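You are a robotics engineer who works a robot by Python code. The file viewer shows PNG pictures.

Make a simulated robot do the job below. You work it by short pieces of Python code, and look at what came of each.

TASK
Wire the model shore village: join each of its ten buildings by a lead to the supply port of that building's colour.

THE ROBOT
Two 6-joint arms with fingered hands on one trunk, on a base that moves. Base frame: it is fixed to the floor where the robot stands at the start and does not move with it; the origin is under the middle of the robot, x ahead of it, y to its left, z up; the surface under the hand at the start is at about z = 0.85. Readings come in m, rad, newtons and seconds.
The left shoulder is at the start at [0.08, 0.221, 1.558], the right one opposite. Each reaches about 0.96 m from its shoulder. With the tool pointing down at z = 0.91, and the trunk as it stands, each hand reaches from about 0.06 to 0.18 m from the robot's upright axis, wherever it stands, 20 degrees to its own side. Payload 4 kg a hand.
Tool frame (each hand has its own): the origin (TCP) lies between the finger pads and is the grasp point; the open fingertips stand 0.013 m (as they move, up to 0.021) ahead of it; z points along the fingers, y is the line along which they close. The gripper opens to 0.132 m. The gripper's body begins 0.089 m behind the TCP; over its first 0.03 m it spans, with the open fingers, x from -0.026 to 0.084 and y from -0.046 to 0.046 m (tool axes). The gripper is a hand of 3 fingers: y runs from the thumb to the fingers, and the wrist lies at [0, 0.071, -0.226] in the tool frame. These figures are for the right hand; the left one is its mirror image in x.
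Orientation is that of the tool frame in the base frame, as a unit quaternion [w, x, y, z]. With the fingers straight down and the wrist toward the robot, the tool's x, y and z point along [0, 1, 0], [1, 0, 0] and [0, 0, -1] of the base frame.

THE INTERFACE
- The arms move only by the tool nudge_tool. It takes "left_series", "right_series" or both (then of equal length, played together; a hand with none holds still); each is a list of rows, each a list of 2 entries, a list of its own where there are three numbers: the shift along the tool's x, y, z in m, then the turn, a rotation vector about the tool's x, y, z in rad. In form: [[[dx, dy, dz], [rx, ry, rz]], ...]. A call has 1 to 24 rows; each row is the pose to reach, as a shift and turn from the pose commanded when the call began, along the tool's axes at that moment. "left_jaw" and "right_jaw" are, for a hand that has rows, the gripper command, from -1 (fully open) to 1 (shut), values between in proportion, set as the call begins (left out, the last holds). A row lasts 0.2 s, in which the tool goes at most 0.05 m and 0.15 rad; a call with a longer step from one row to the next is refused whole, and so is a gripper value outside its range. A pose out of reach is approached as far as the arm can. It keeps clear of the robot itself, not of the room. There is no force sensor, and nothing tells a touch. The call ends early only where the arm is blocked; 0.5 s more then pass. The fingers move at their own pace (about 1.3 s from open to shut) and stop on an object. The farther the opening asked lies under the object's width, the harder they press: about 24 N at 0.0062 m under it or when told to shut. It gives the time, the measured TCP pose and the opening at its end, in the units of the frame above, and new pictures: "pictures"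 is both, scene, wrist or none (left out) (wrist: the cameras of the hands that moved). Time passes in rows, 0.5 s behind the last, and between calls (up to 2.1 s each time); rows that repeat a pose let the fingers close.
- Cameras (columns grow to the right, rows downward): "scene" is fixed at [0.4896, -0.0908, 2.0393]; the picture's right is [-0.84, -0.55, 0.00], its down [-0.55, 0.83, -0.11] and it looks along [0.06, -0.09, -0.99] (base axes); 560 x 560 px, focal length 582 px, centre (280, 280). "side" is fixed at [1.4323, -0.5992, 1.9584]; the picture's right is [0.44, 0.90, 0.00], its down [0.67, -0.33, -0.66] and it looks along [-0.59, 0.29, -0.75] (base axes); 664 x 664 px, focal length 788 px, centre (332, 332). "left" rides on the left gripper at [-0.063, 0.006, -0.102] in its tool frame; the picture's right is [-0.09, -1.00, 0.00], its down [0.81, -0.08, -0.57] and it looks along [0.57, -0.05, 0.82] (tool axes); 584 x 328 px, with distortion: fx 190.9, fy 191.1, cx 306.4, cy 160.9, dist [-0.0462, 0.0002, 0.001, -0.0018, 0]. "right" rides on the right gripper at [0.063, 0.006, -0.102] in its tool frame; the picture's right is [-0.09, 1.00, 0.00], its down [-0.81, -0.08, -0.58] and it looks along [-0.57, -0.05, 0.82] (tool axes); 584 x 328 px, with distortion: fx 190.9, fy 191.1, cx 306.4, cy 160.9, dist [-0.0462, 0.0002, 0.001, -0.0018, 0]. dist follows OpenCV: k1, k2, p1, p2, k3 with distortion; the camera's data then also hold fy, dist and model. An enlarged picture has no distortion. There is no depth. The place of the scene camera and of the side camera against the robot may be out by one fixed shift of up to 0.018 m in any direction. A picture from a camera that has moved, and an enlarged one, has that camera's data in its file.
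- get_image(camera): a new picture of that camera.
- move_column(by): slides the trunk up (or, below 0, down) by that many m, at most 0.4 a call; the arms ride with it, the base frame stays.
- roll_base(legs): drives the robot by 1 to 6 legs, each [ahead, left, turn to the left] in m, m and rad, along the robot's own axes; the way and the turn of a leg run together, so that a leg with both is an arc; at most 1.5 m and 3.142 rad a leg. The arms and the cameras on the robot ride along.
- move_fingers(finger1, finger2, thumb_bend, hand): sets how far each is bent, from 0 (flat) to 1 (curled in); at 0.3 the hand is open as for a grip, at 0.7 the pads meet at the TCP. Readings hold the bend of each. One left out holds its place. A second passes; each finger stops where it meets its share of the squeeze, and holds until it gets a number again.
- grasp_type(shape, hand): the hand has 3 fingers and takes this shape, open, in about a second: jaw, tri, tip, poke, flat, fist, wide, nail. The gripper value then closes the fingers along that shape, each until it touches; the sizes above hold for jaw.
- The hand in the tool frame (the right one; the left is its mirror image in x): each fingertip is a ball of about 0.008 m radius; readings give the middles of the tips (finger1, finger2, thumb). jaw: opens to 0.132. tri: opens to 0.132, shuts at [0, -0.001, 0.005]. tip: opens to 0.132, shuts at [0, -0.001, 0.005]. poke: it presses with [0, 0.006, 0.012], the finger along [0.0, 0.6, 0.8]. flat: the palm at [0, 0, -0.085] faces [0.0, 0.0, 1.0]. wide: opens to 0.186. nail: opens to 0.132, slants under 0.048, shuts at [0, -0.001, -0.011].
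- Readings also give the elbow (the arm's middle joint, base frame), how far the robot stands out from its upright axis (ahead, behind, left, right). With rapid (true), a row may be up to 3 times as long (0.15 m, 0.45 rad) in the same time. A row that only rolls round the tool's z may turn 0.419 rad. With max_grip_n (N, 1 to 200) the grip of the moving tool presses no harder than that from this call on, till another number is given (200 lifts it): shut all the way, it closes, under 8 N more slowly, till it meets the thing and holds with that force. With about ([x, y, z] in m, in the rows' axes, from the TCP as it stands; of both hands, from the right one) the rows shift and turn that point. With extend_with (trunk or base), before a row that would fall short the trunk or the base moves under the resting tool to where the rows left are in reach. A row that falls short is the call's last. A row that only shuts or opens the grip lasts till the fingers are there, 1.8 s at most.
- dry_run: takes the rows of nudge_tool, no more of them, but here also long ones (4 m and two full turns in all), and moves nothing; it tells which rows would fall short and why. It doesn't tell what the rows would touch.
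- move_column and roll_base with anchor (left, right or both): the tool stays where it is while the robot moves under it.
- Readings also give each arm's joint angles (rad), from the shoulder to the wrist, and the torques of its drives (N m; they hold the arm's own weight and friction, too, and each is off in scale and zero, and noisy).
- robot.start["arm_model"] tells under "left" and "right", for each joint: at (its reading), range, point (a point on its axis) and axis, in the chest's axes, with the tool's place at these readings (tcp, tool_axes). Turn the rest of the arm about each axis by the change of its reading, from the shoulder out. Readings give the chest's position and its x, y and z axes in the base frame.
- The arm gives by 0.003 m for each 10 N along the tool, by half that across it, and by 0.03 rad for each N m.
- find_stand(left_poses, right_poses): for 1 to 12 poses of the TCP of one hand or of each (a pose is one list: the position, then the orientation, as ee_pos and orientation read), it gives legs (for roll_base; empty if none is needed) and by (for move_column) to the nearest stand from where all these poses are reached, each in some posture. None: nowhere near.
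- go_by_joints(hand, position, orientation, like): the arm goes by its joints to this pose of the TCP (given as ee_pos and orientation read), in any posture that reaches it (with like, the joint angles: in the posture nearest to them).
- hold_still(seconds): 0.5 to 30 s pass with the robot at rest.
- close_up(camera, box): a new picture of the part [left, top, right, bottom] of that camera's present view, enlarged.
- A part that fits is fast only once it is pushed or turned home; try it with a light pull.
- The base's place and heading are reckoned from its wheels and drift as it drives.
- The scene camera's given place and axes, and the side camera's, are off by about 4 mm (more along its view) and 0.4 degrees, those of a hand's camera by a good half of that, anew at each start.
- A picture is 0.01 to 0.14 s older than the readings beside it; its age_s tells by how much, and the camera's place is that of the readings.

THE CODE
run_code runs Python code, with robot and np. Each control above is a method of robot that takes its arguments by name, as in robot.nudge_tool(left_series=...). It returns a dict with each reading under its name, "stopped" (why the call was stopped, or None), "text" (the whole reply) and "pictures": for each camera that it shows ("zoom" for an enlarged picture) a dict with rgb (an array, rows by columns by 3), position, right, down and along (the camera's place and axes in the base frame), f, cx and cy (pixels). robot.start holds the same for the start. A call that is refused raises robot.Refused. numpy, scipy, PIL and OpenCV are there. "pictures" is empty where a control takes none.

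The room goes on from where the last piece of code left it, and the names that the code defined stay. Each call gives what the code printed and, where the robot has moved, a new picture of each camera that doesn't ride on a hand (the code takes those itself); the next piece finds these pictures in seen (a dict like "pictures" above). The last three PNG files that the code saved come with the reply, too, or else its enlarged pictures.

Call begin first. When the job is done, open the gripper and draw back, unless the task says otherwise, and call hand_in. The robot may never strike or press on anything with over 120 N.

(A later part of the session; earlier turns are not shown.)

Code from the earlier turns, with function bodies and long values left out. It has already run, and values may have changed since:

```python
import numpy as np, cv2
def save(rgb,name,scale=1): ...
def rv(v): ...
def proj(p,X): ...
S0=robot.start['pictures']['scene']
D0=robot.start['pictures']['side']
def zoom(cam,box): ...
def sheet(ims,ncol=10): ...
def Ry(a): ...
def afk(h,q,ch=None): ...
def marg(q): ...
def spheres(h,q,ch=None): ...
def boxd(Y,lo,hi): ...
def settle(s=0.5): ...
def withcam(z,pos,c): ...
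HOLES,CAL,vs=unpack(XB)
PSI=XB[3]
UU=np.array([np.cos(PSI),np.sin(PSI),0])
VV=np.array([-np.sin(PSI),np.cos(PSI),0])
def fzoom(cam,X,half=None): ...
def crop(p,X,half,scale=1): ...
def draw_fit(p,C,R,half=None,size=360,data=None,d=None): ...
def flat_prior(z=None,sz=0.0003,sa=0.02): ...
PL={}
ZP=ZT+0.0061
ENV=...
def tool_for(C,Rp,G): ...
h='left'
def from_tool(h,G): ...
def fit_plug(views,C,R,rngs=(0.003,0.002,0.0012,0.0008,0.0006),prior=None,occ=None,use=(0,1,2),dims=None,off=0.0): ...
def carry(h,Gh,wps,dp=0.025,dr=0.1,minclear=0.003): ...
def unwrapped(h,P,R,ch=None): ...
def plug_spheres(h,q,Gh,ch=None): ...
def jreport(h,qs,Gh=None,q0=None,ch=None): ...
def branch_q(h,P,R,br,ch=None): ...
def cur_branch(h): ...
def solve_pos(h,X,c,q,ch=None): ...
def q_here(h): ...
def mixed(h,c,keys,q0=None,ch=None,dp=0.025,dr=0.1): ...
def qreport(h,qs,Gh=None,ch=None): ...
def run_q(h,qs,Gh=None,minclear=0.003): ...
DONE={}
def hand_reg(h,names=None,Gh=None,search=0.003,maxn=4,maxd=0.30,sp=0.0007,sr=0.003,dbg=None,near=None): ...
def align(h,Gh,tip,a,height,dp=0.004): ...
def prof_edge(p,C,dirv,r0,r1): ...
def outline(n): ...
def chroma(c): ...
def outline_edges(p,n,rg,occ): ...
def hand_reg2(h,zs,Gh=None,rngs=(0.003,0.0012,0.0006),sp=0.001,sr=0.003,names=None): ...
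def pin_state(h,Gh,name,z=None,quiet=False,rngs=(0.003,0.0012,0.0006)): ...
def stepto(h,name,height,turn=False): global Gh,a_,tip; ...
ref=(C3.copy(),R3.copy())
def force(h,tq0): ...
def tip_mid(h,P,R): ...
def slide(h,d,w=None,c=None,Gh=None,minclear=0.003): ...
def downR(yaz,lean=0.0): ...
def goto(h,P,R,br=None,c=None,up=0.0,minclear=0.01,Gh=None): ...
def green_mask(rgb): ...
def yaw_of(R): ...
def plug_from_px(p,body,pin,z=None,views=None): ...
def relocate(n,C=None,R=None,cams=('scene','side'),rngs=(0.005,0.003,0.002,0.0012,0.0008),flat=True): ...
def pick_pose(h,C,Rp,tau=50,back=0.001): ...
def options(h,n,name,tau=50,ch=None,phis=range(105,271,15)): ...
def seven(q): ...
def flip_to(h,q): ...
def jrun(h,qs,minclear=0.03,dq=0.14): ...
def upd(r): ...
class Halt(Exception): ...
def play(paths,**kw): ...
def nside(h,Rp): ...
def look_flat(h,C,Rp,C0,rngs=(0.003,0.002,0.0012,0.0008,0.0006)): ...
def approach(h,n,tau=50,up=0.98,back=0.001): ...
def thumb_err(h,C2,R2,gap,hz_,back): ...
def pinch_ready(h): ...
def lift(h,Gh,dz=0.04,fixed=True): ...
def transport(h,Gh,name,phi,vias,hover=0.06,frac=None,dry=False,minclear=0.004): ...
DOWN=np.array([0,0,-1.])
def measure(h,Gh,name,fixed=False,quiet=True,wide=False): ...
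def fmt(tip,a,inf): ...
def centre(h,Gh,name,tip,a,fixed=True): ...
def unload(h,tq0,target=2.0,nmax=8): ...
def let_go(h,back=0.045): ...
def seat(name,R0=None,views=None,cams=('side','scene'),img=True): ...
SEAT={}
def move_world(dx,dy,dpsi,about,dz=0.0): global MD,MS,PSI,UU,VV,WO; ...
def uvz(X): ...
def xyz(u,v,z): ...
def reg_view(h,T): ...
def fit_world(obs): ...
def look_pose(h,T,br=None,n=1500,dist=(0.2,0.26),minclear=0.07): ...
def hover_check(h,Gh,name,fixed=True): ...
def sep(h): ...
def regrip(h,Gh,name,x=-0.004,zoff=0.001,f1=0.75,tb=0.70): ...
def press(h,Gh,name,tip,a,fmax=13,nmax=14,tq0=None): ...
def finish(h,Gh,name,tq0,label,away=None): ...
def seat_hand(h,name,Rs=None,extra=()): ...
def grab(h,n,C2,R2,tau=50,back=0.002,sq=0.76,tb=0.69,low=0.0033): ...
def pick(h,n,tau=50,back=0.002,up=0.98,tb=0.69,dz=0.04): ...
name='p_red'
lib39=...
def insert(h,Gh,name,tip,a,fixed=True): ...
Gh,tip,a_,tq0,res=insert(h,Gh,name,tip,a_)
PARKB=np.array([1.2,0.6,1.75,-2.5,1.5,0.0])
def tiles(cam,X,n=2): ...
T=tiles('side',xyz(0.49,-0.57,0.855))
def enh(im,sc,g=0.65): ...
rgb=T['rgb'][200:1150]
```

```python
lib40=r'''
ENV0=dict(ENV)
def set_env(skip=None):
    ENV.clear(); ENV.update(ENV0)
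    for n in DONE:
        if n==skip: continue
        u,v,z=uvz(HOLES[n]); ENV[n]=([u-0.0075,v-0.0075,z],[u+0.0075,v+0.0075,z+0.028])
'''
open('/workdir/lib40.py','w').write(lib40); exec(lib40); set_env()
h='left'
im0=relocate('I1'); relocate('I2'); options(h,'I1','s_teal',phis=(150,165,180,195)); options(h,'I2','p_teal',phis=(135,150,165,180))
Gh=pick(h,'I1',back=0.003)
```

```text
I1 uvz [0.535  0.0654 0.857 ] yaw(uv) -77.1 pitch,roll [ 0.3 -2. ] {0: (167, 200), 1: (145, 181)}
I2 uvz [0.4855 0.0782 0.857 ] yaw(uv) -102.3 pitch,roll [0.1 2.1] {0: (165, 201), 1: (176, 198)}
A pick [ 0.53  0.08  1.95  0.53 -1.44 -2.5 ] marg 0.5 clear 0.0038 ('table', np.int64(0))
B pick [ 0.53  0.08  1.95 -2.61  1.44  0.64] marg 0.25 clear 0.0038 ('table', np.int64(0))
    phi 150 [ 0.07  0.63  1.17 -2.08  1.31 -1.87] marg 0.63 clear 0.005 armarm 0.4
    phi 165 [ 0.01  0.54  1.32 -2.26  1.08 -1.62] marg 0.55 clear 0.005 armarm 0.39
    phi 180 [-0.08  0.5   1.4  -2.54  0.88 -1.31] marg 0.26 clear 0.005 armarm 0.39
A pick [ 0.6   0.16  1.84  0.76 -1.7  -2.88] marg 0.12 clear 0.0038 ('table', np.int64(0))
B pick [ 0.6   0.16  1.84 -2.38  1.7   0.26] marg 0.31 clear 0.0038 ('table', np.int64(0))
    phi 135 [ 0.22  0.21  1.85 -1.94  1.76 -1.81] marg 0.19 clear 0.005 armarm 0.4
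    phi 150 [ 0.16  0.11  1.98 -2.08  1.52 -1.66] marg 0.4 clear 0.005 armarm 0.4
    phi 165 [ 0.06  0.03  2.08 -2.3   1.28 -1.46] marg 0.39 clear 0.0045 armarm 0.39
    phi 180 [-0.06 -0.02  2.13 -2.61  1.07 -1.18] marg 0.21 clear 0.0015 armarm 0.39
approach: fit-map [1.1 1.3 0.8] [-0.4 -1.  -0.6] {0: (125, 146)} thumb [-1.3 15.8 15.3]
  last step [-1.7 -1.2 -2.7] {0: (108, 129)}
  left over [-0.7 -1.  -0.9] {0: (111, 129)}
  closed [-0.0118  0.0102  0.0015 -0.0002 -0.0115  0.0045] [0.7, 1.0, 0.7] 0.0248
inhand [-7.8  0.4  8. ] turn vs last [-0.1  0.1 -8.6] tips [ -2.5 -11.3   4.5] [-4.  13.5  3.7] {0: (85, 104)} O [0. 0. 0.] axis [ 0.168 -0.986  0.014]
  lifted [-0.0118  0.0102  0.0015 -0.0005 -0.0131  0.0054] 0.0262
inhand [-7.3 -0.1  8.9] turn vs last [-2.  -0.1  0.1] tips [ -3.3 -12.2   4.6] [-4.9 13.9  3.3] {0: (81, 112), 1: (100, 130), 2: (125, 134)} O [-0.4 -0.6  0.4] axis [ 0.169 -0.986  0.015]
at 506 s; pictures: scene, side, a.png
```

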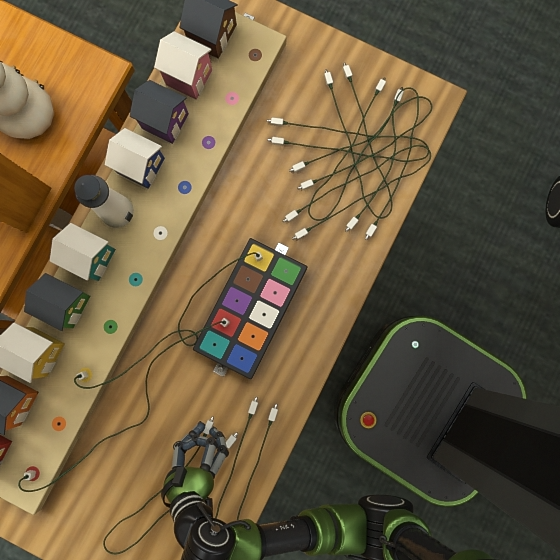

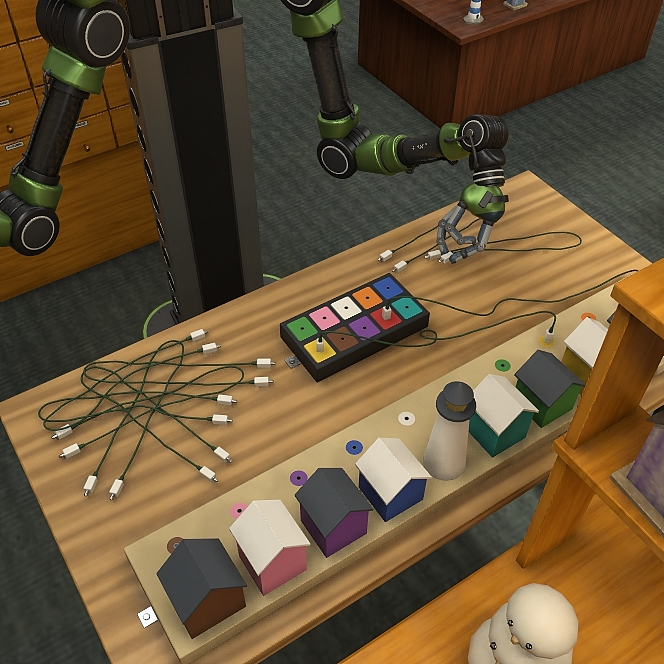

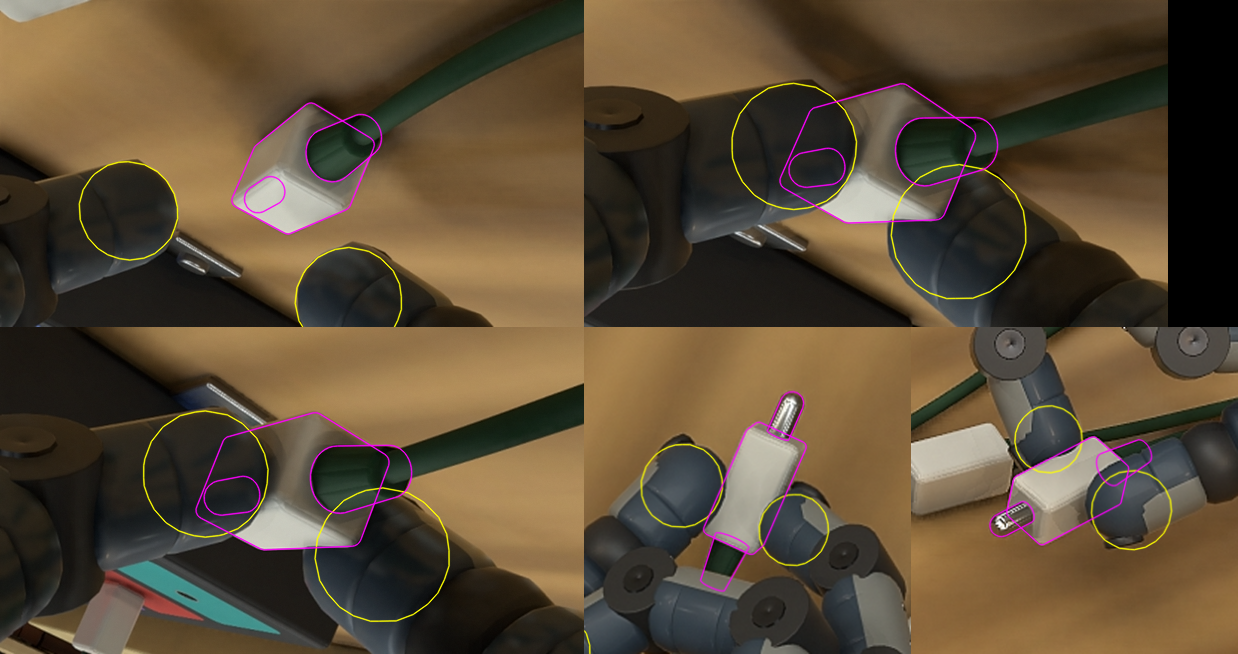

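```python
name='s_teal'
transport(h,Gh,name,180,[(0.58,0.06,0.96),(0.72,-0.02,0.985),(0.785,-0.11,0.975)],frac=[0.25,0.8,1])
Gh,tip,a_=hover_check(h,Gh,name,fixed=('scene',))
```

```text
transport True {'n': 30, 'margin': 0.264, 'clear': (0.0476, 'table', 5), 'plug': 0.0375, 'armarm': 0.392, 'minq5': 0.95} [-0.01  0.51  1.48 -2.35  0.95 -1.3 ]
inhand [-7.3 -0.3  9.3] turn vs last [1.1 0.3 0.6] tips [ -3.7 -12.3   5.1] [-5.  13.8  3.3] {0: (74, 84), 1: (82, 107)} O [0.2 1.3 0.4] axis [ 0.006 -0.011 -1.   ]
pin tip mm [ 1.09 -1.45 38.69] tilt deg [-0.8 -0.4] reg [ 1.1  1.1  0.7 -3.6 -1.   7.2] {'s_teal': 17, 's_green': 61, 's_white': 9} sd [0.21 0.2  0.17]
at 513 s; pictures: scene, side, a.png
```

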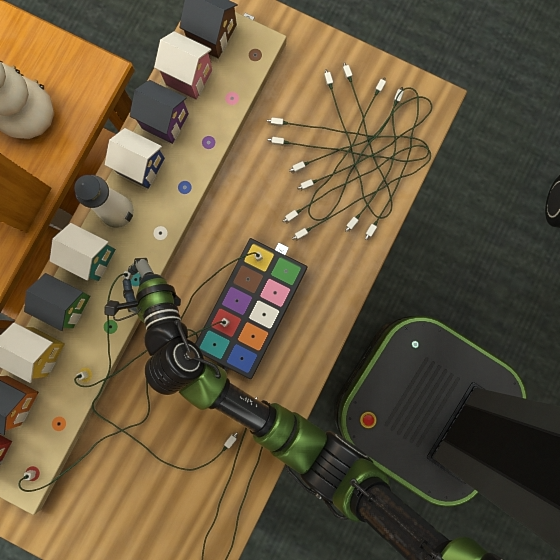

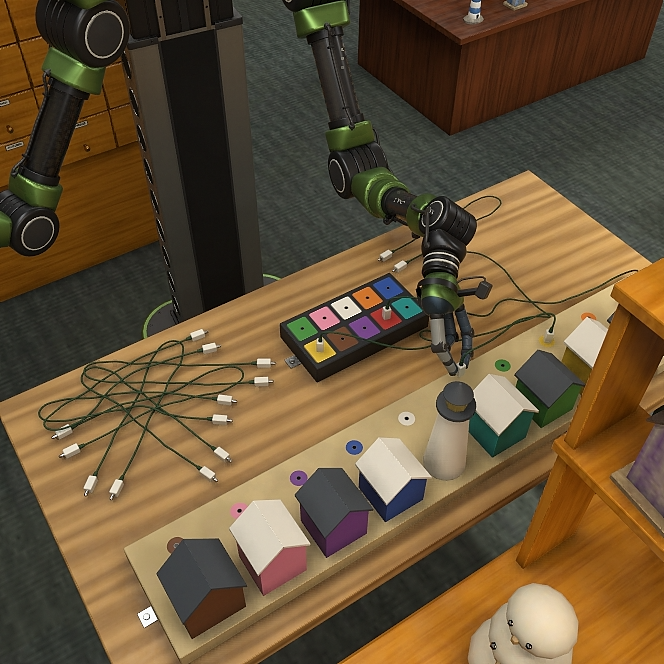

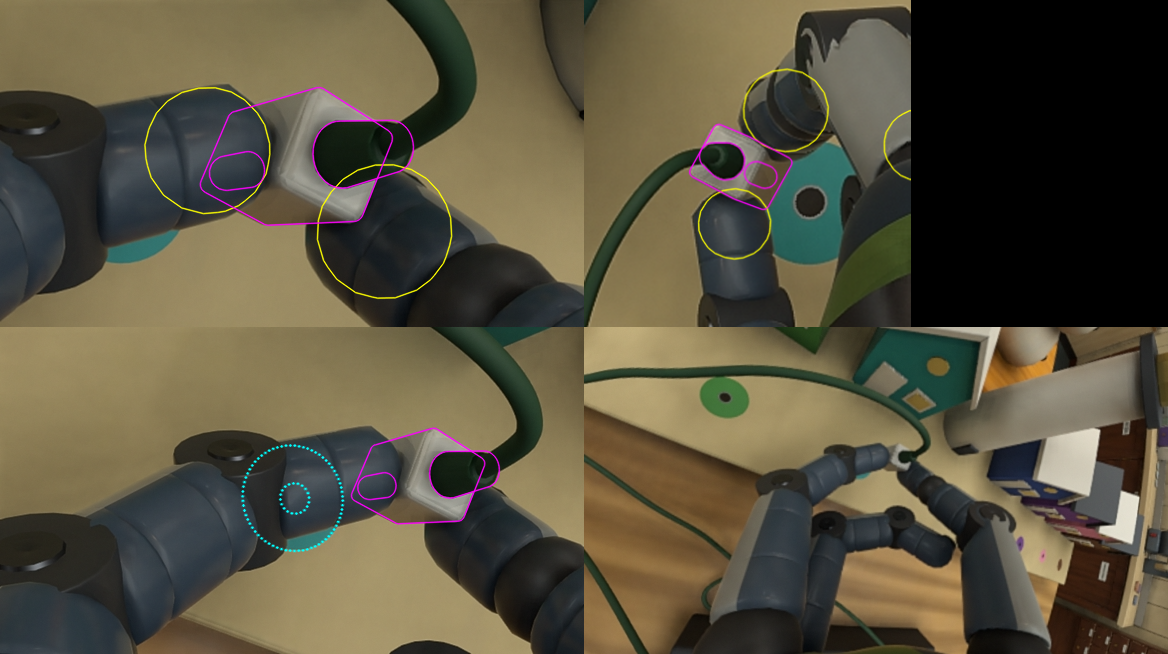

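```python
Gh,tip,a_,tq0,res=insert(h,Gh,name,tip,a_,fixed=('scene',))
if res=='home': save(finish(h,Gh,name,tq0,'I1'),'b.png',1.5); set_env()
```

```text
8mm tip [0.21 1.03 7.88] tilt [-0.5  0.4] reg 92 fit 167 f [ -3.4 -12.1   5.1] th [-4.9 13.9  3.1]
  2mm tip [-0.78  1.27  2.33] tilt [-0.5  1.5] reg 102 fit 85 f [ -2.3 -11.5   4.7] th [-4.4 14.5  3. ]
  2mm tip [0.23 0.14 1.72] tilt [-0.1  0.1] reg 86 fit 86 f [ -2.4 -11.6   4.7] th [-4.4 14.5  3. ]
   0 F [-1.1  2.6  2. ] tip [-0.62  0.9   0.21] tilt [-0.5  1.7] reg 97 fit 85 f [ -2.  -11.7   4.6] th [-4.8 14.3  3.1] 0.0262
   1 F [-0.3  3.5  3.4] tip [-0.57  0.79 -1.31] tilt [-0.7  2. ] reg 91 fit 87 f [ -1.9 -11.7   4.6] th [-4.7 14.3  3.1] 0.0262
   2 F [-0.6  3.4  4.7] tip [-0.59  0.79 -2.28] tilt [0.3 1.6] reg 84 fit 92 f [ -1.7 -11.8   4.5] th [-4.3 14.2  3. ] 0.0262
   3 F [-2.   3.3  7. ] tip [-0.69  1.05 -3.2 ] tilt [1.6 1.6] reg 100 fit 89 f [ -1.4 -11.8   4.3] th [-3.9 14.2  3.1] 0.0262
   4 F [-3.2  3.5  9.5] tip [-0.49  0.56 -4.43] tilt [0.5 1.1] reg 101 fit 85 f [ -1.4 -12.3   4.5] th [-3.  14.   2.8] 0.0265
   5 F [-1.2  4.8  6.3] tip [-0.46  0.45 -4.87] tilt [ 2.1 -1.5] reg 105 fit 92 f [  1.1 -10.9   2.9] th [-1.1 14.1  3. ] 0.0251
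   6 F [0.8 3.2 8.8] tip [-0.68  0.66 -5.59] tilt [ 1.8 -3.1] reg 106 fit 91 f [  0.8 -11.4   3.6] th [-0.2 13.4  2.7] 0.0248
   7 F [-0.7  3.6  9.5] tip [-0.58  0.54 -7.9 ] tilt [ 2.4 -3.1] reg 112 fit 90 f [  0.9 -11.2   3.5] th [ 0.7 12.5  3. ] 0.0238
   8 F [-0.   4.9 12.3] tip [-0.58  0.43 -8.46] tilt [ 0.6 -2.5] reg 111 fit 88 f [  1.1 -11.3   3.5] th [ 0.5 12.4  3.2] 0.0238
   9 F [-4.   6.6 15.7] tip [-0.7   0.54 -8.54] tilt [-0.3 -2.3] reg 112 fit 93 f [  1.5 -11.2   3.4] th [ 0.9 12.5  2.9] 0.0238
   -> home
  unloaded [-2.7  0.5  0.7]
  pull [-1.8 -0.2 -3.8] tip [-0.79  0.4  -8.44] tilt [-1.2 -3.9] reg 104 fit 93 f [  0.3 -11.2   3.7] th [-0.7 13.1  3. ]
  reg [-0.9  1.   1.6] {'s_teal': 106, 's_white': 44, 's_green': 62}
s_teal centre height 13.28 lowest edge 1.03 tilt 2.1 xy [-0.5  1.1] {0: (108, 138)}
at 541 s; pictures: scene, side, a.png, b.png
```

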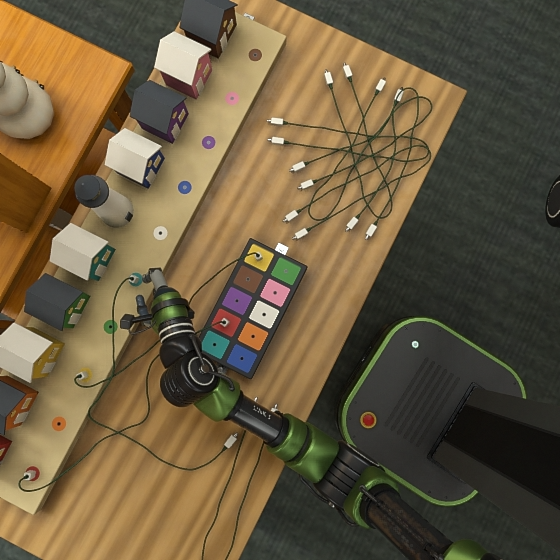

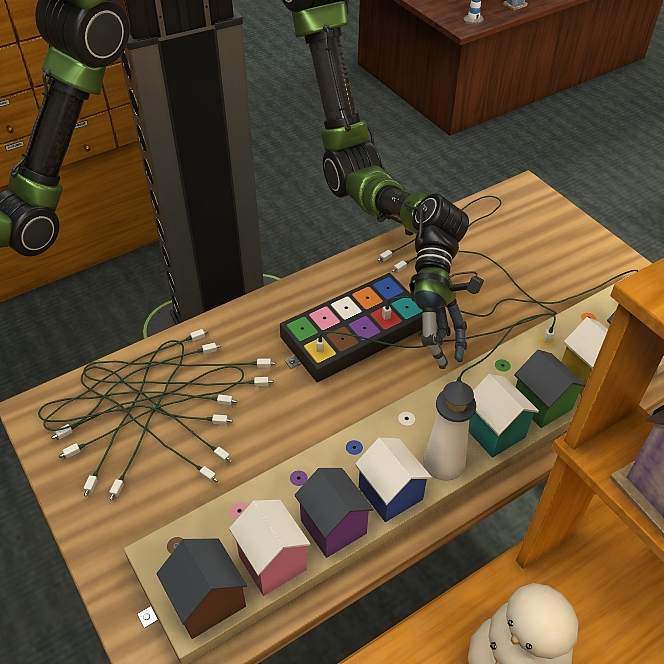

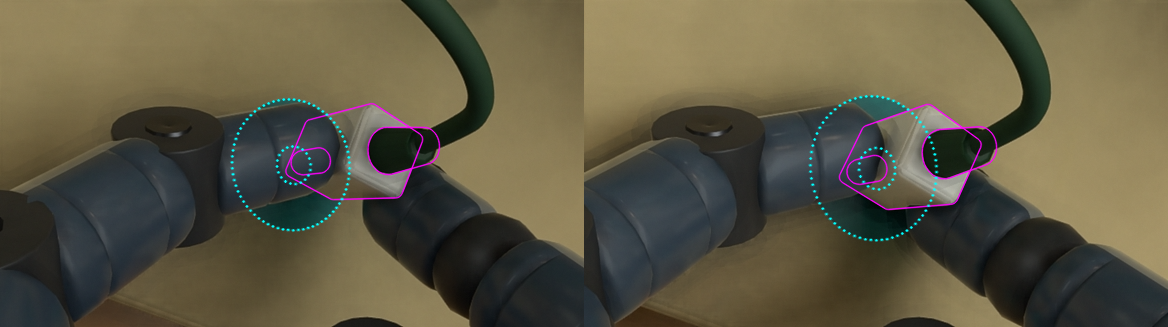

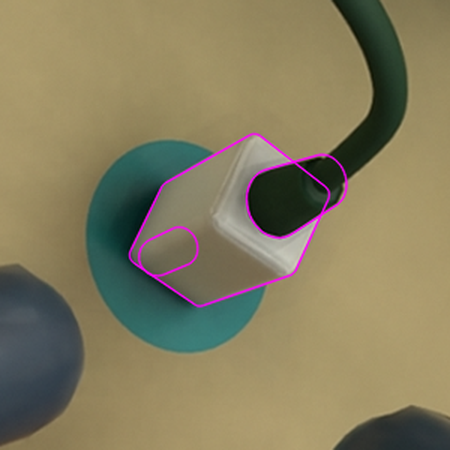

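```python
slide(h,-UU*0.03+[0,0,0.07]); slide(h,VV*0.1+[0,0,0.01])
relocate('I2',cams=('scene',)); Gh=pick(h,'I2',back=0.003,up=1.0)
name='p_teal'
qs=transport(h,Gh,name,160,[(0.49,0.09,0.95),(0.46,0.27,0.95),(0.52,0.14,0.98),(0.585,-0.04,0.98)],frac=[0.3,0.9,1,1],dry=True)
```

```text
I2 uvz [0.4871 0.0745 0.8569] yaw(uv) -110.6 pitch,roll [23.7 15.7] {0: (38, 51)}
approach: fit-map [-0.7  2.8  3.5] [7.4 1.  5.8] {0: (53, 126)} thumb [ 2.5 22.1  7. ]
  last step [-1.8 -2.1 -4. ] {0: (53, 102)}
  left over [-0.4 -1.5 -1.1] {0: (44, 104)}
  closed [-0.0116  0.0088  0.0015  0.     -0.0148  0.0051] [0.71, 1.0, 0.68] 0.0265
inhand [-10.2  -4.    4.8] turn vs last [-16.8  10.3 -12.2] tips [  2.2 -12.2   4.6] [ 0.9 14.3  4.1] {0: (97, 114)} O [0. 0. 0.] axis [-0.39  -0.921  0.016]
  lifted [-0.0118  0.0104  0.0024 -0.0001 -0.0121  0.0035] 0.0254
inhand [-10.   -2.5   5.1] turn vs last [ 3.  -0.1  3.9] tips [  1.6 -12.4   4.6] [ 0.7 13.   4.8] {0: (78, 103), 1: (73, 86), 2: (94, 111)} O [-1.1 -1.   0.7] axis [-0.326 -0.945  0.015]
transport True {'n': 40, 'margin': 0.155, 'clear': (0.0335, 'p_red', 0), 'plug': 0.0375, 'armarm': 0.39, 'minq5': 1.42} [ 0.15  0.09  2.11 -2.12  1.42 -1.45]
at 562 s; pictures: scene, side, a.png
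```

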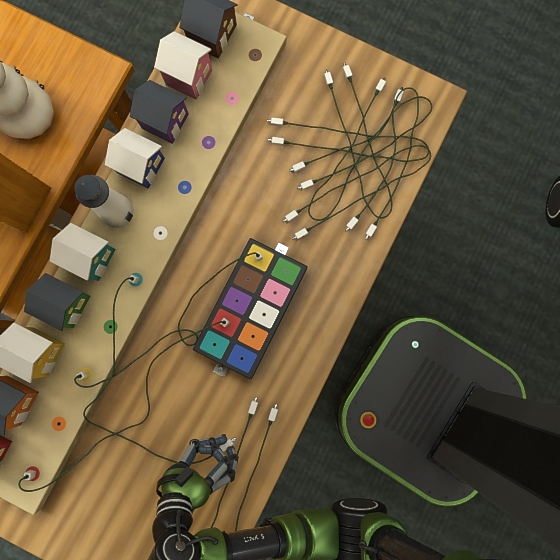

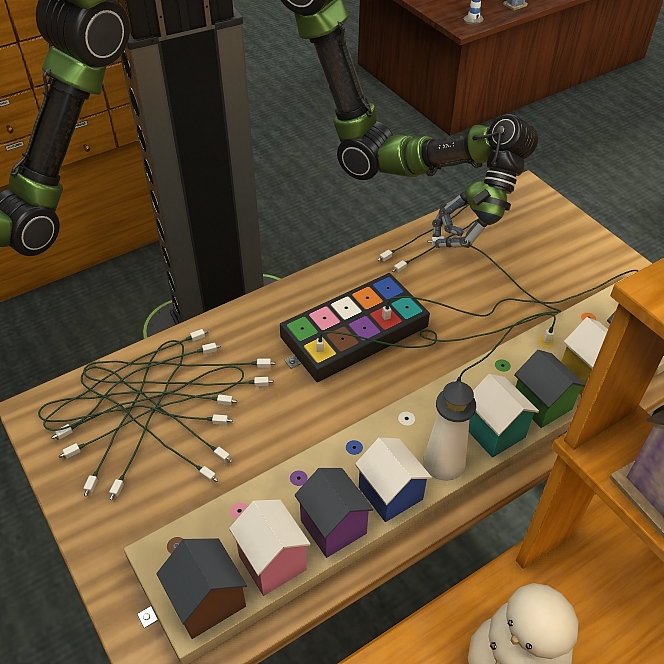

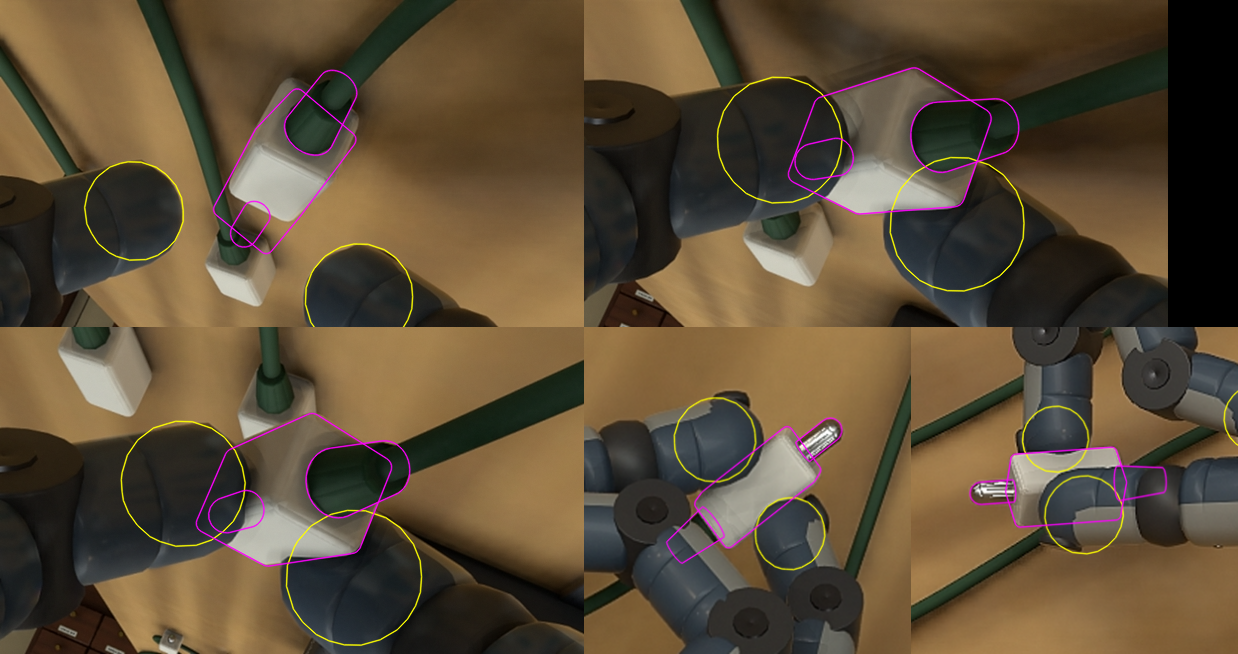

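```python
lib41=r'''
def relocate(n,C=None,R=None,cams=('scene','side'),rngs=(0.005,0.003,0.002,0.0012,0.0008),flat=True,need=130):
    C=PL[n][0] if C is None else C; R=PL[n][1] if R is None else R
    vs=[crop(fzoom(c,C),C,130) for c in cams]
    C,R,inf=fit_plug(vs,C,R,rngs,flat_prior(None if len(cams)>1 else ZP,0.0005,0.15 if flat else 1.0))
    print(n,'uvz',np.round(uvz(C),4),'yaw(uv)',round(np.degrees(yaw_of(R)-PSI),1),'pitch,roll',np.round(np.degrees([R[2,0],R[2,1]]),1),inf['per'])
    im=np.hstack([draw_fit(v,C,R,size=300) for v in vs])
    if inf['inl']<need or inf['inl']<0.6*inf['n']: save(im,'a.png'); raise Halt('plug not found well')
    PL[n]=(C,R); return im
'''
open('/workdir/lib41.py','w').write(lib41); exec(lib41)
run_q(h,qs,Gh); settle()
Gh,tip,a_=hover_check(h,Gh,name)
```

```text
inhand [-10.6  -2.1   4.4] turn vs last [-0.4 -0.4 -0.5] tips [  2.5 -11.6   4.4] [ 1.4 13.7  4.7] {0: (85, 113), 1: (66, 101), 2: (134, 158)} O [ 0.4 -0.6 -0.8] axis [-0.005  0.004 -1.   ]
pin tip mm [ 0.27  1.22 39.92] tilt deg [0.2 0.3] reg [ 0.3 -0.1  0.4 -1.2  0.2  2.2] {'p_teal': 75, 'p_red': 46, 'p_purple': 40, 'p_blue': 32, 'p_orange': 27, 'p_brown': 50, 'p_yellow': 44, 'p_white': 8} sd [0.11 0.07 0.13]
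at 572 s; pictures: scene, side, a.png
```

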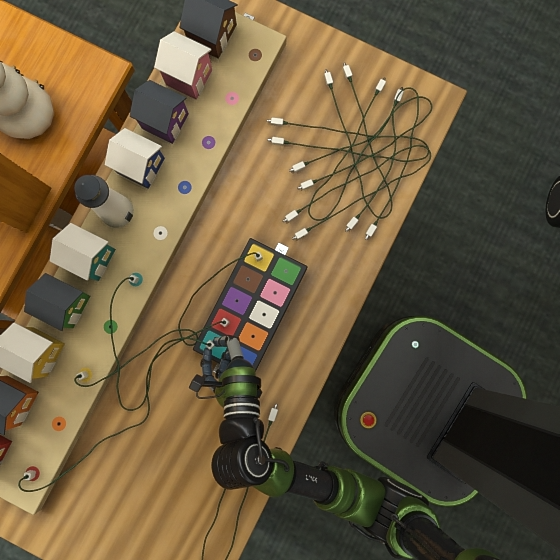

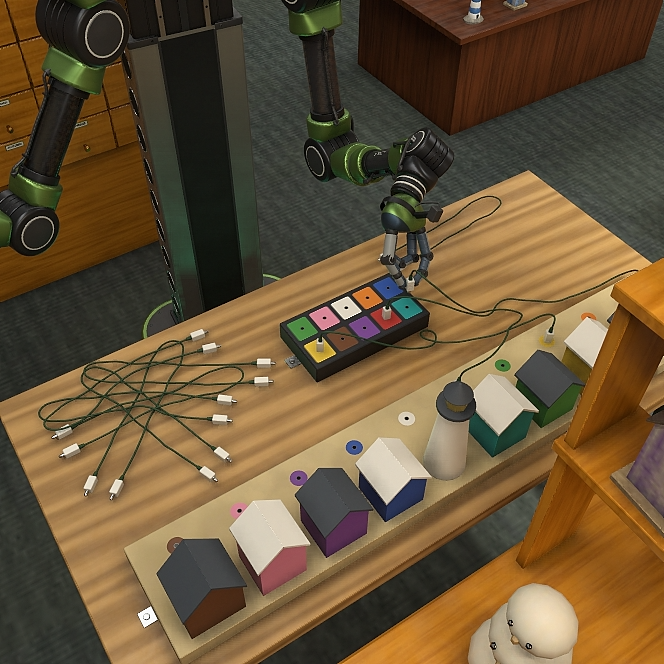

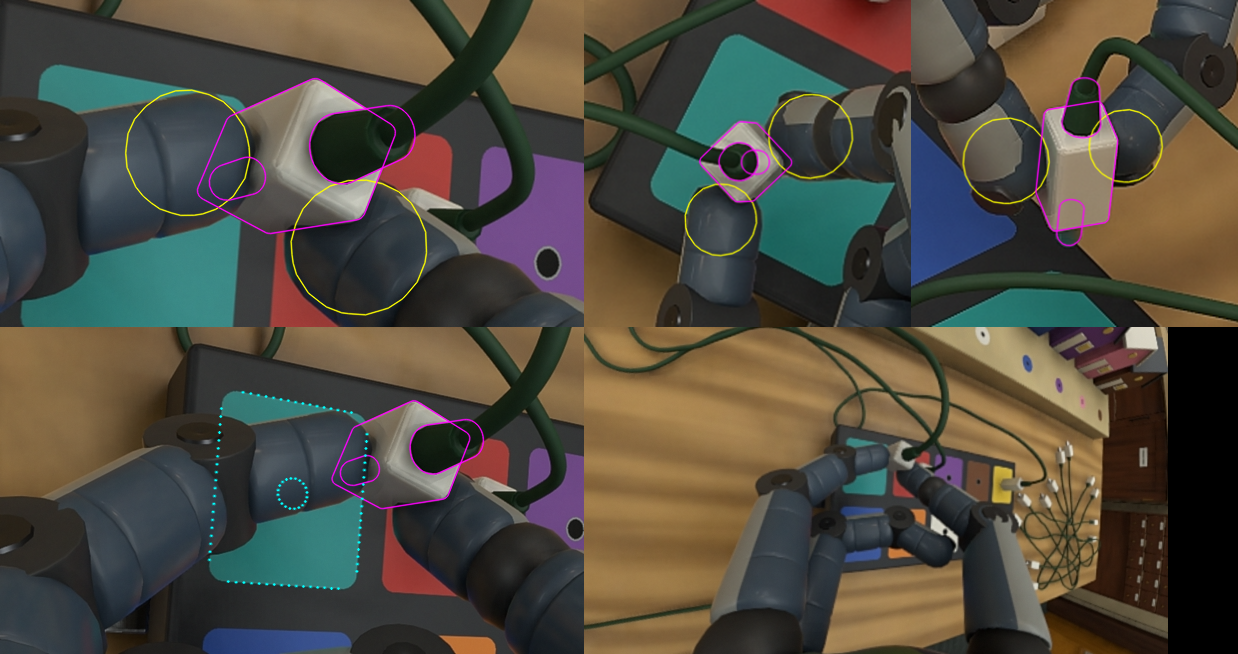

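```python
lib42=r'''
def final_clear(h,Gh,name):
    C,Rp=from_tool(h,Gh); Ru=rv(np.cross(Rp[:,0],DOWN))@Rp; q=branch_q(h,*tool_for(HOLES[name]+[0,0,0.012],Ru,Gh),cur_branch(h)); X=spheres(h,q); Y=uvz(X[:,:3])
    out={n:(round(float((boxd(Y,*ENV[n])-X[:,3]).min()),4),int((boxd(Y,*ENV[n])-X[:,3]).argmin())) for n in ENV}
    print('final clearance',{n:v for n,v in out.items() if v[0]<0.03},'marg',round(marg(q),2)); return min(v[0] for n,v in out.items() if n not in('box','board'))
'''
open('/workdir/lib42.py','w').write(lib42); exec(lib42)
if final_clear(h,Gh,name)>0.004:
    Gh,tip,a_,tq0,res=insert(h,Gh,name,tip,a_)
    if res=='home': save(finish(h,Gh,name,tq0,'I2'),'b.png',1.5); set_env()
```

```text
final clearance {'box': (-0.0021, 5), 'p_red': (0.0105, 1)} marg 0.55
  8mm tip [ 0.54 -1.21  7.31] tilt [ 1.4 -0.7] reg 364 fit 303 f [  1.4 -12.3   5. ] th [ 0.5 13.1  5.6]
  2mm tip [ 0.09 -0.29  1.84] tilt [ 0.1 -0.2] reg 394 fit 89 f [  1.2 -12.3   5.3] th [ 0.4 13.1  5.6]
   0 F [ 2.3 -2.2  0.3] tip [ 0.69 -0.36  0.13] tilt [ 2.4 -1.6] reg 424 fit 89 f [  1.5 -12.2   5.3] th [ 1.  13.1  5.3] 0.0254
   1 F [ 3.  -0.3  2.1] tip [ 0.81 -0.63 -1.61] tilt [ 3.9 -1.4] reg 438 fit 89 f [  1.5 -12.3   5.4] th [ 0.8 13.1  5.4] 0.0254
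   2 F [0.4 0.7 3.4] tip [ 1.01 -0.81 -3.74] tilt [ 4.3 -0.3] reg 441 fit 92 f [  0.9 -12.1   5.3] th [ 1.8 11.6  5.7] 0.0238
   3 F [-0.5  1.3  5.6] tip [ 0.96 -0.67 -4.14] tilt [ 2.3 -1.1] reg 452 fit 89 f [  1.3 -12.    5.2] th [ 2.7 12.9  5.1] 0.0249
   4 F [-0.6  3.   6.2] tip [ 0.3   0.15 -4.55] tilt [-1.2  3.9] reg 449 fit 89 f [  2.5 -11.8   5.3] th [ 2.8 13.2  3.4] 0.0251
   5 F [-0.2 -0.2  9.6] tip [ 0.41 -0.1  -5.  ] tilt [ 0.3 -0.6] reg 449 fit 84 f [  2.8 -12.    4.5] th [ 5.2 13.3  3.9] 0.0254
   -> slid
  unloaded [-1.4 -1.6 -0.1]
  regrip shift [1.3 0.6 9.2]
  again [ 1.  -1.1  0. ] {0: (100, 121)} tilt [-3.1 -1.7]
  closed [-0.0121  0.0121  0.0037  0.0002 -0.009   0.0036] [0.68, 1.0, 0.7] 0.0244
   tip [-0.51  0.11 -5.37] tilt [-1.7 -4.6] reg 417 fit 79 f [ -4.3 -11.4   1. ] th [-3.3 13.   0.9]
   0 F [ 1.2 -3.3  4.6] tip [-0.45  0.41 -5.22] tilt [-0.4 -4.2] reg 423 fit 80 f [ -3.6 -11.2   1. ] th [-2.8 13.2  0.6] 0.0244
   1 F [0.8 0.2 6. ] tip [ 0.8  -0.88 -6.42] tilt [2.1 0.3] reg 423 fit 78 f [ -4.1 -11.    2.1] th [-3.  12.9  1.1] 0.024
   2 F [ 1.5 -1.6  7.2] tip [ 0.83 -0.7  -7.59] tilt [ 1.2 -2.3] reg 421 fit 75 f [ -3.4 -12.4   1.1] th [-2.5 12.2  1.9] 0.0246
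   3 F [ 1.3 -1.2  7.9] tip [ 0.54 -0.73 -9.48] tilt [ 0.3 -2. ] reg 425 fit 72 f [ -3.3 -12.3   1.1] th [-2.4 12.3  1.6] 0.0246
   4 F [ 3.6 -1.3  8.9] tip [ 0.72 -0.67 -9.65] tilt [ 1.  -1.2] reg 426 fit 74 f [ -3.  -12.3   1.2] th [-2.5 12.3  1.8] 0.0246
   5 F [ 0.8 -0.2 13. ] tip [ 0.25 -0.71 -9.62] tilt [ 0.1 -1.2] reg 420 fit 78 f [ -2.7 -12.3   1. ] th [-2.  12.3  1.2] 0.0246
   -> home
  unloaded [ 0.6 -1.2 -1.4]
  pull [ 0.5 -1.1 -2.4] tip [-0.11 -0.47 -9.3 ] tilt [-0.9 -1.5] reg 425 fit 79 f [ -3.8 -12.2   0.9] th [-3.8 12.9  0.6]
  reg [0.4 0.  0. ] {'p_teal': 107, 'p_red': 92, 'p_purple': 77, 'p_brown': 72, 'p_yellow': 63, 'p_blue': 32, 'p_orange': 18, 'p_white': 10, 'p_pink': 17, 'p_green': 28}
p_teal centre height 12.85 lowest edge 0.69 tilt 1.2 xy [-0.1  0.3] {0: (98, 115)}
at 610 s; pictures: scene, side, a.png, b.png
```

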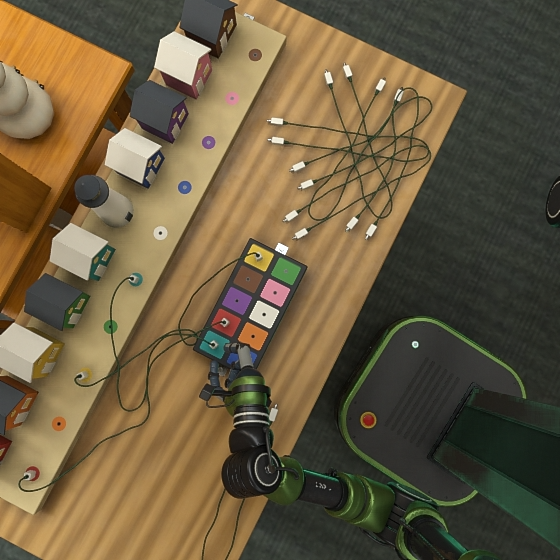

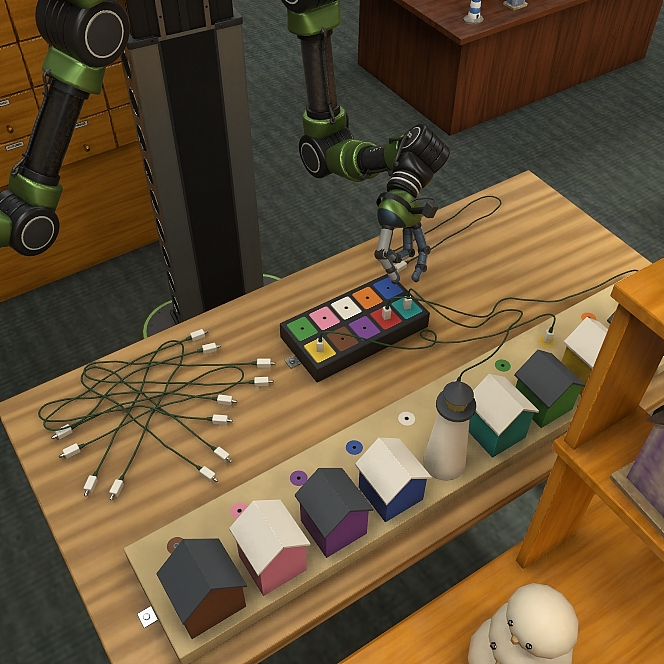

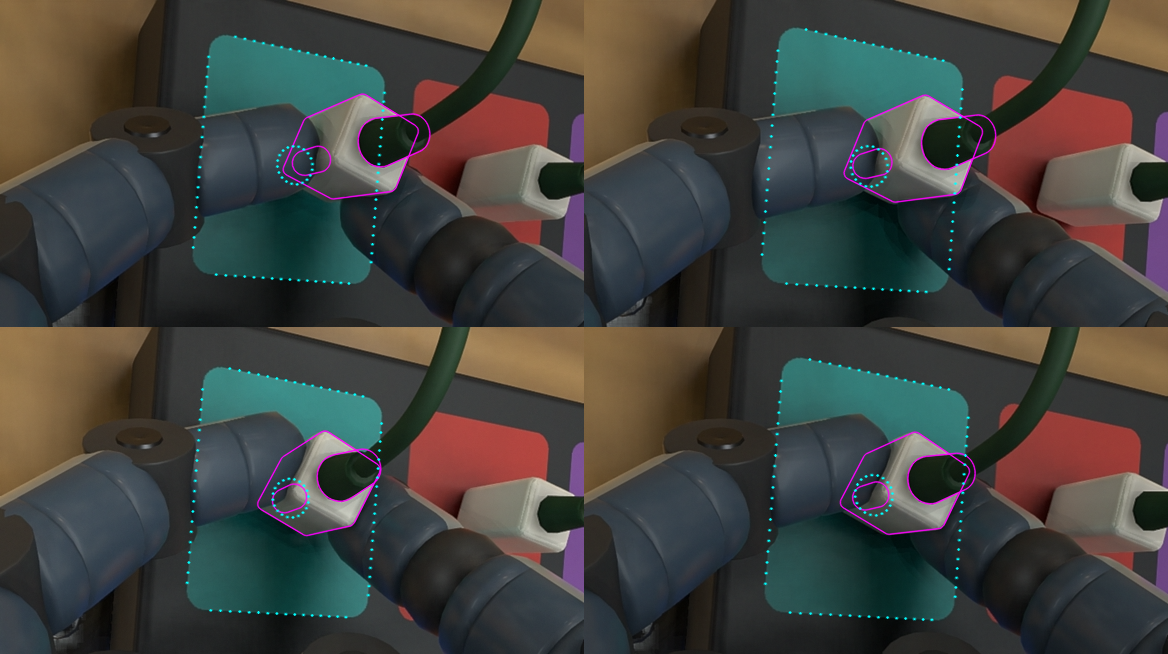

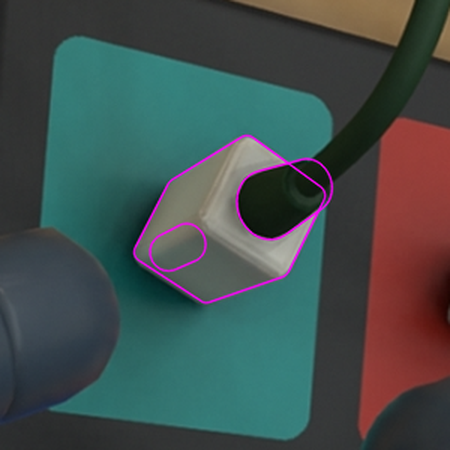

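```python
slide(h,[0,0,0.06]); slide(h,VV*0.27+UU*0.03); settle()
seat('p_teal',SEAT['p_teal'][1]); relocate('J1'); relocate('J2'); options(h,'J1','s_orange',phis=(165,180,195,210))
Gh=pick(h,'J1',back=0.003,up=0)
name='s_orange'
qs=transport(h,Gh,name,200,[(0.51,0.04,0.95),(0.66,0.14,0.98),(0.78,0.19,0.975)],frac=[0.25,0.85,1],dry=True)
```

```text
p_teal centre height 12.4 lowest edge 0.31 tilt 0.8 xy [-0.2 -0.1] {0: (119, 138), 1: (77, 122)}
J1 uvz [ 0.4754 -0.0006  0.857 ] yaw(uv) -82.2 pitch,roll [ 0.3 -2.4] {0: (157, 198), 1: (164, 189)}
J2 uvz [ 0.4338 -0.0064  0.857 ] yaw(uv) -82.2 pitch,roll [-0.1  2.7] {0: (158, 199), 1: (180, 189)}
A pick [ 0.43 -0.09  2.14  0.53 -1.45 -2.48] marg 0.43 clear 0.0038 ('table', np.int64(0))
B pick [ 0.43 -0.09  2.14 -2.61  1.45  0.66] marg 0.25 clear 0.0038 ('table', np.int64(0))
    phi 165 [ 0.54  0.7   1.05 -2.01  1.47 -2.01] marg 0.48 clear 0.0049 armarm 0.44
    phi 180 [ 0.49  0.58  1.26 -2.14  1.24 -1.78] marg 0.69 clear 0.0049 armarm 0.43
    phi 195 [ 0.41  0.51  1.38 -2.35  1.02 -1.51] marg 0.46 clear 0.0049 armarm 0.42
    phi 210 [ 0.33  0.48  1.42 -2.67  0.83 -1.17] marg 0.14 clear 0.0049 armarm 0.41
approach: fit-map [ 0.   1.4 -0.7] [-0.4 -1.1 -1. ] {0: (124, 147)} thumb [-2.4 16.  15.8]
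  last step [-2.  -1.3 -2.5] {0: (117, 139)}
  left over [-0.8 -0.2 -0.6] {0: (117, 134)}
  closed [-0.0123  0.0103  0.0014  0.0001 -0.0116  0.0043] [0.7, 1.0, 0.68] 0.0253
inhand [-8.1 -0.7  7.1] turn vs last [ 0.3 -0.1 -7.6] tips [ -1.9 -12.2   4.4] [-2.3 13.1  3.9] {0: (87, 108)} O [0. 0. 0.] axis [ 0.11  -0.994  0.012]
  lifted [-0.0123  0.0103  0.0014  0.0001 -0.0116  0.0043] 0.0253
inhand [-8.6 -0.8  6.3] turn vs last [1.9 1.  0.8] tips [ -1.3 -11.8   4.6] [-1.3 13.5  3.3] {0: (93, 109), 1: (64, 91), 2: (106, 125)} O [ 0.4 -2.6  0.1] axis [ 0.123 -0.992 -0.004]
transport True {'n': 29, 'margin': 0.233, 'clear': (0.0396, 'houses', 1), 'plug': 0.0375, 'armarm': 0.396, 'minq5': 0.98} [ 0.41  0.51  1.49 -2.38  0.98 -1.31]
at 633 s; pictures: scene, side, a.png
```

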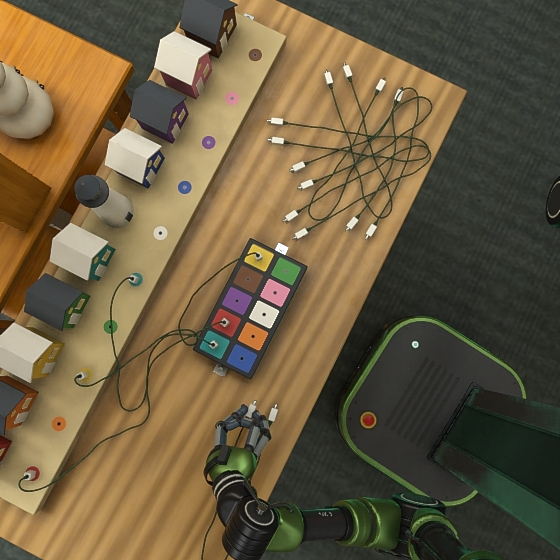

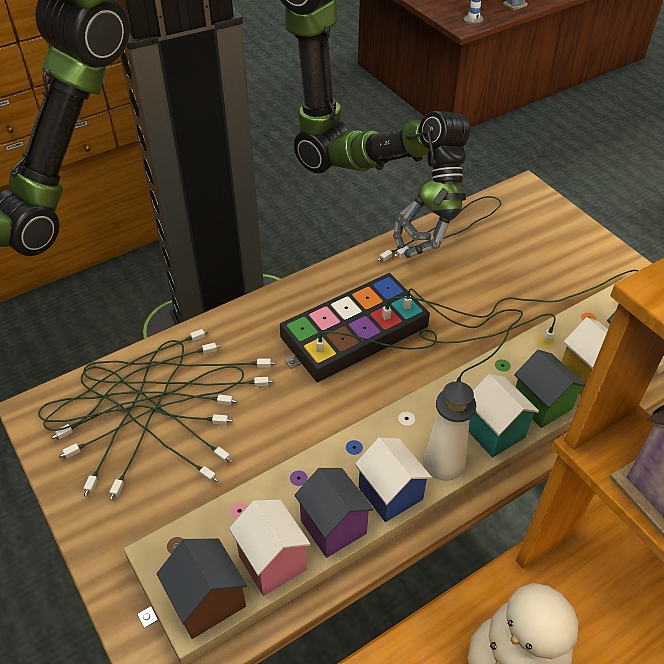

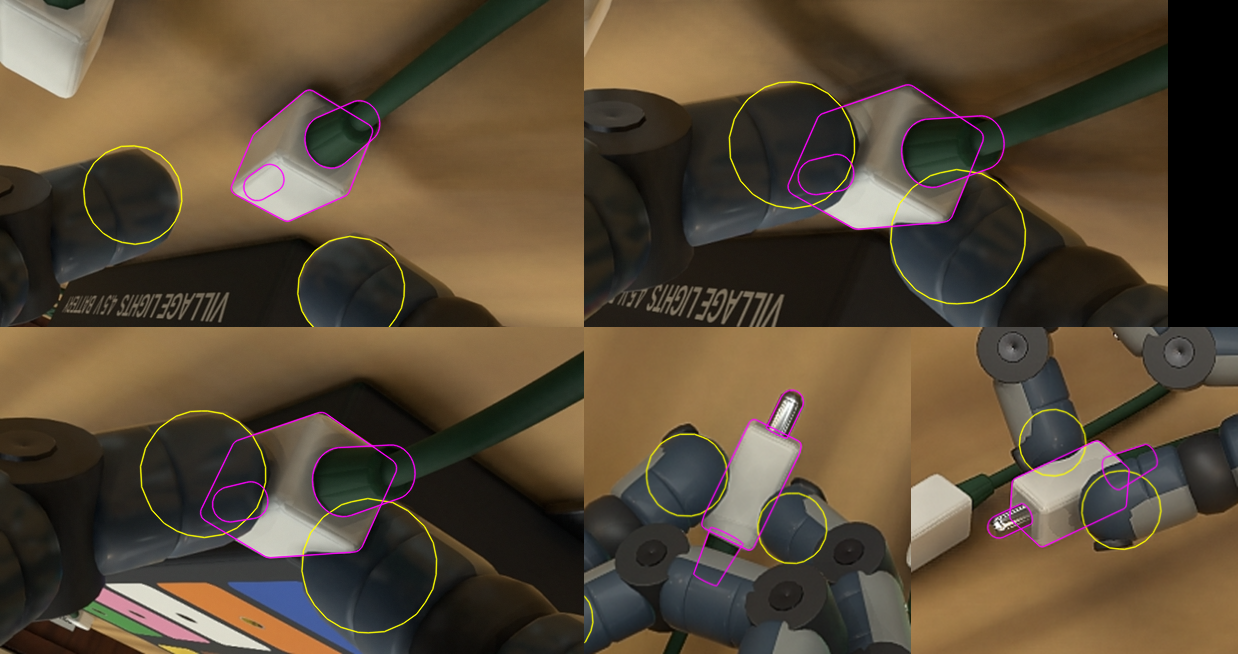

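```python
run_q(h,qs,Gh); settle()
Gh,tip,a_=hover_check(h,Gh,name); final_clear(h,Gh,name)
```

```text
inhand [-8.2 -1.1  7.7] turn vs last [-1.6  1.3  0.8] tips [ -2.7 -12.4   4.9] [-2.3 12.9  4.4] {0: (86, 95), 1: (85, 96), 2: (92, 109)} O [-1.5  0.8 -0.5] axis [ 0.031 -0.007 -0.999]
pin tip mm [ 0.97 -0.31 38.23] tilt deg [-0.4 -1.7] reg [-1.4  1.2 -0.3 -0.6  0.5  4.7] {'s_orange': 35, 's_red': 50} sd [0.22 0.21 0.23]
final clearance {'board': (0.0019, 5)} marg 0.52
at 640 s; pictures: scene, side, a.png
```

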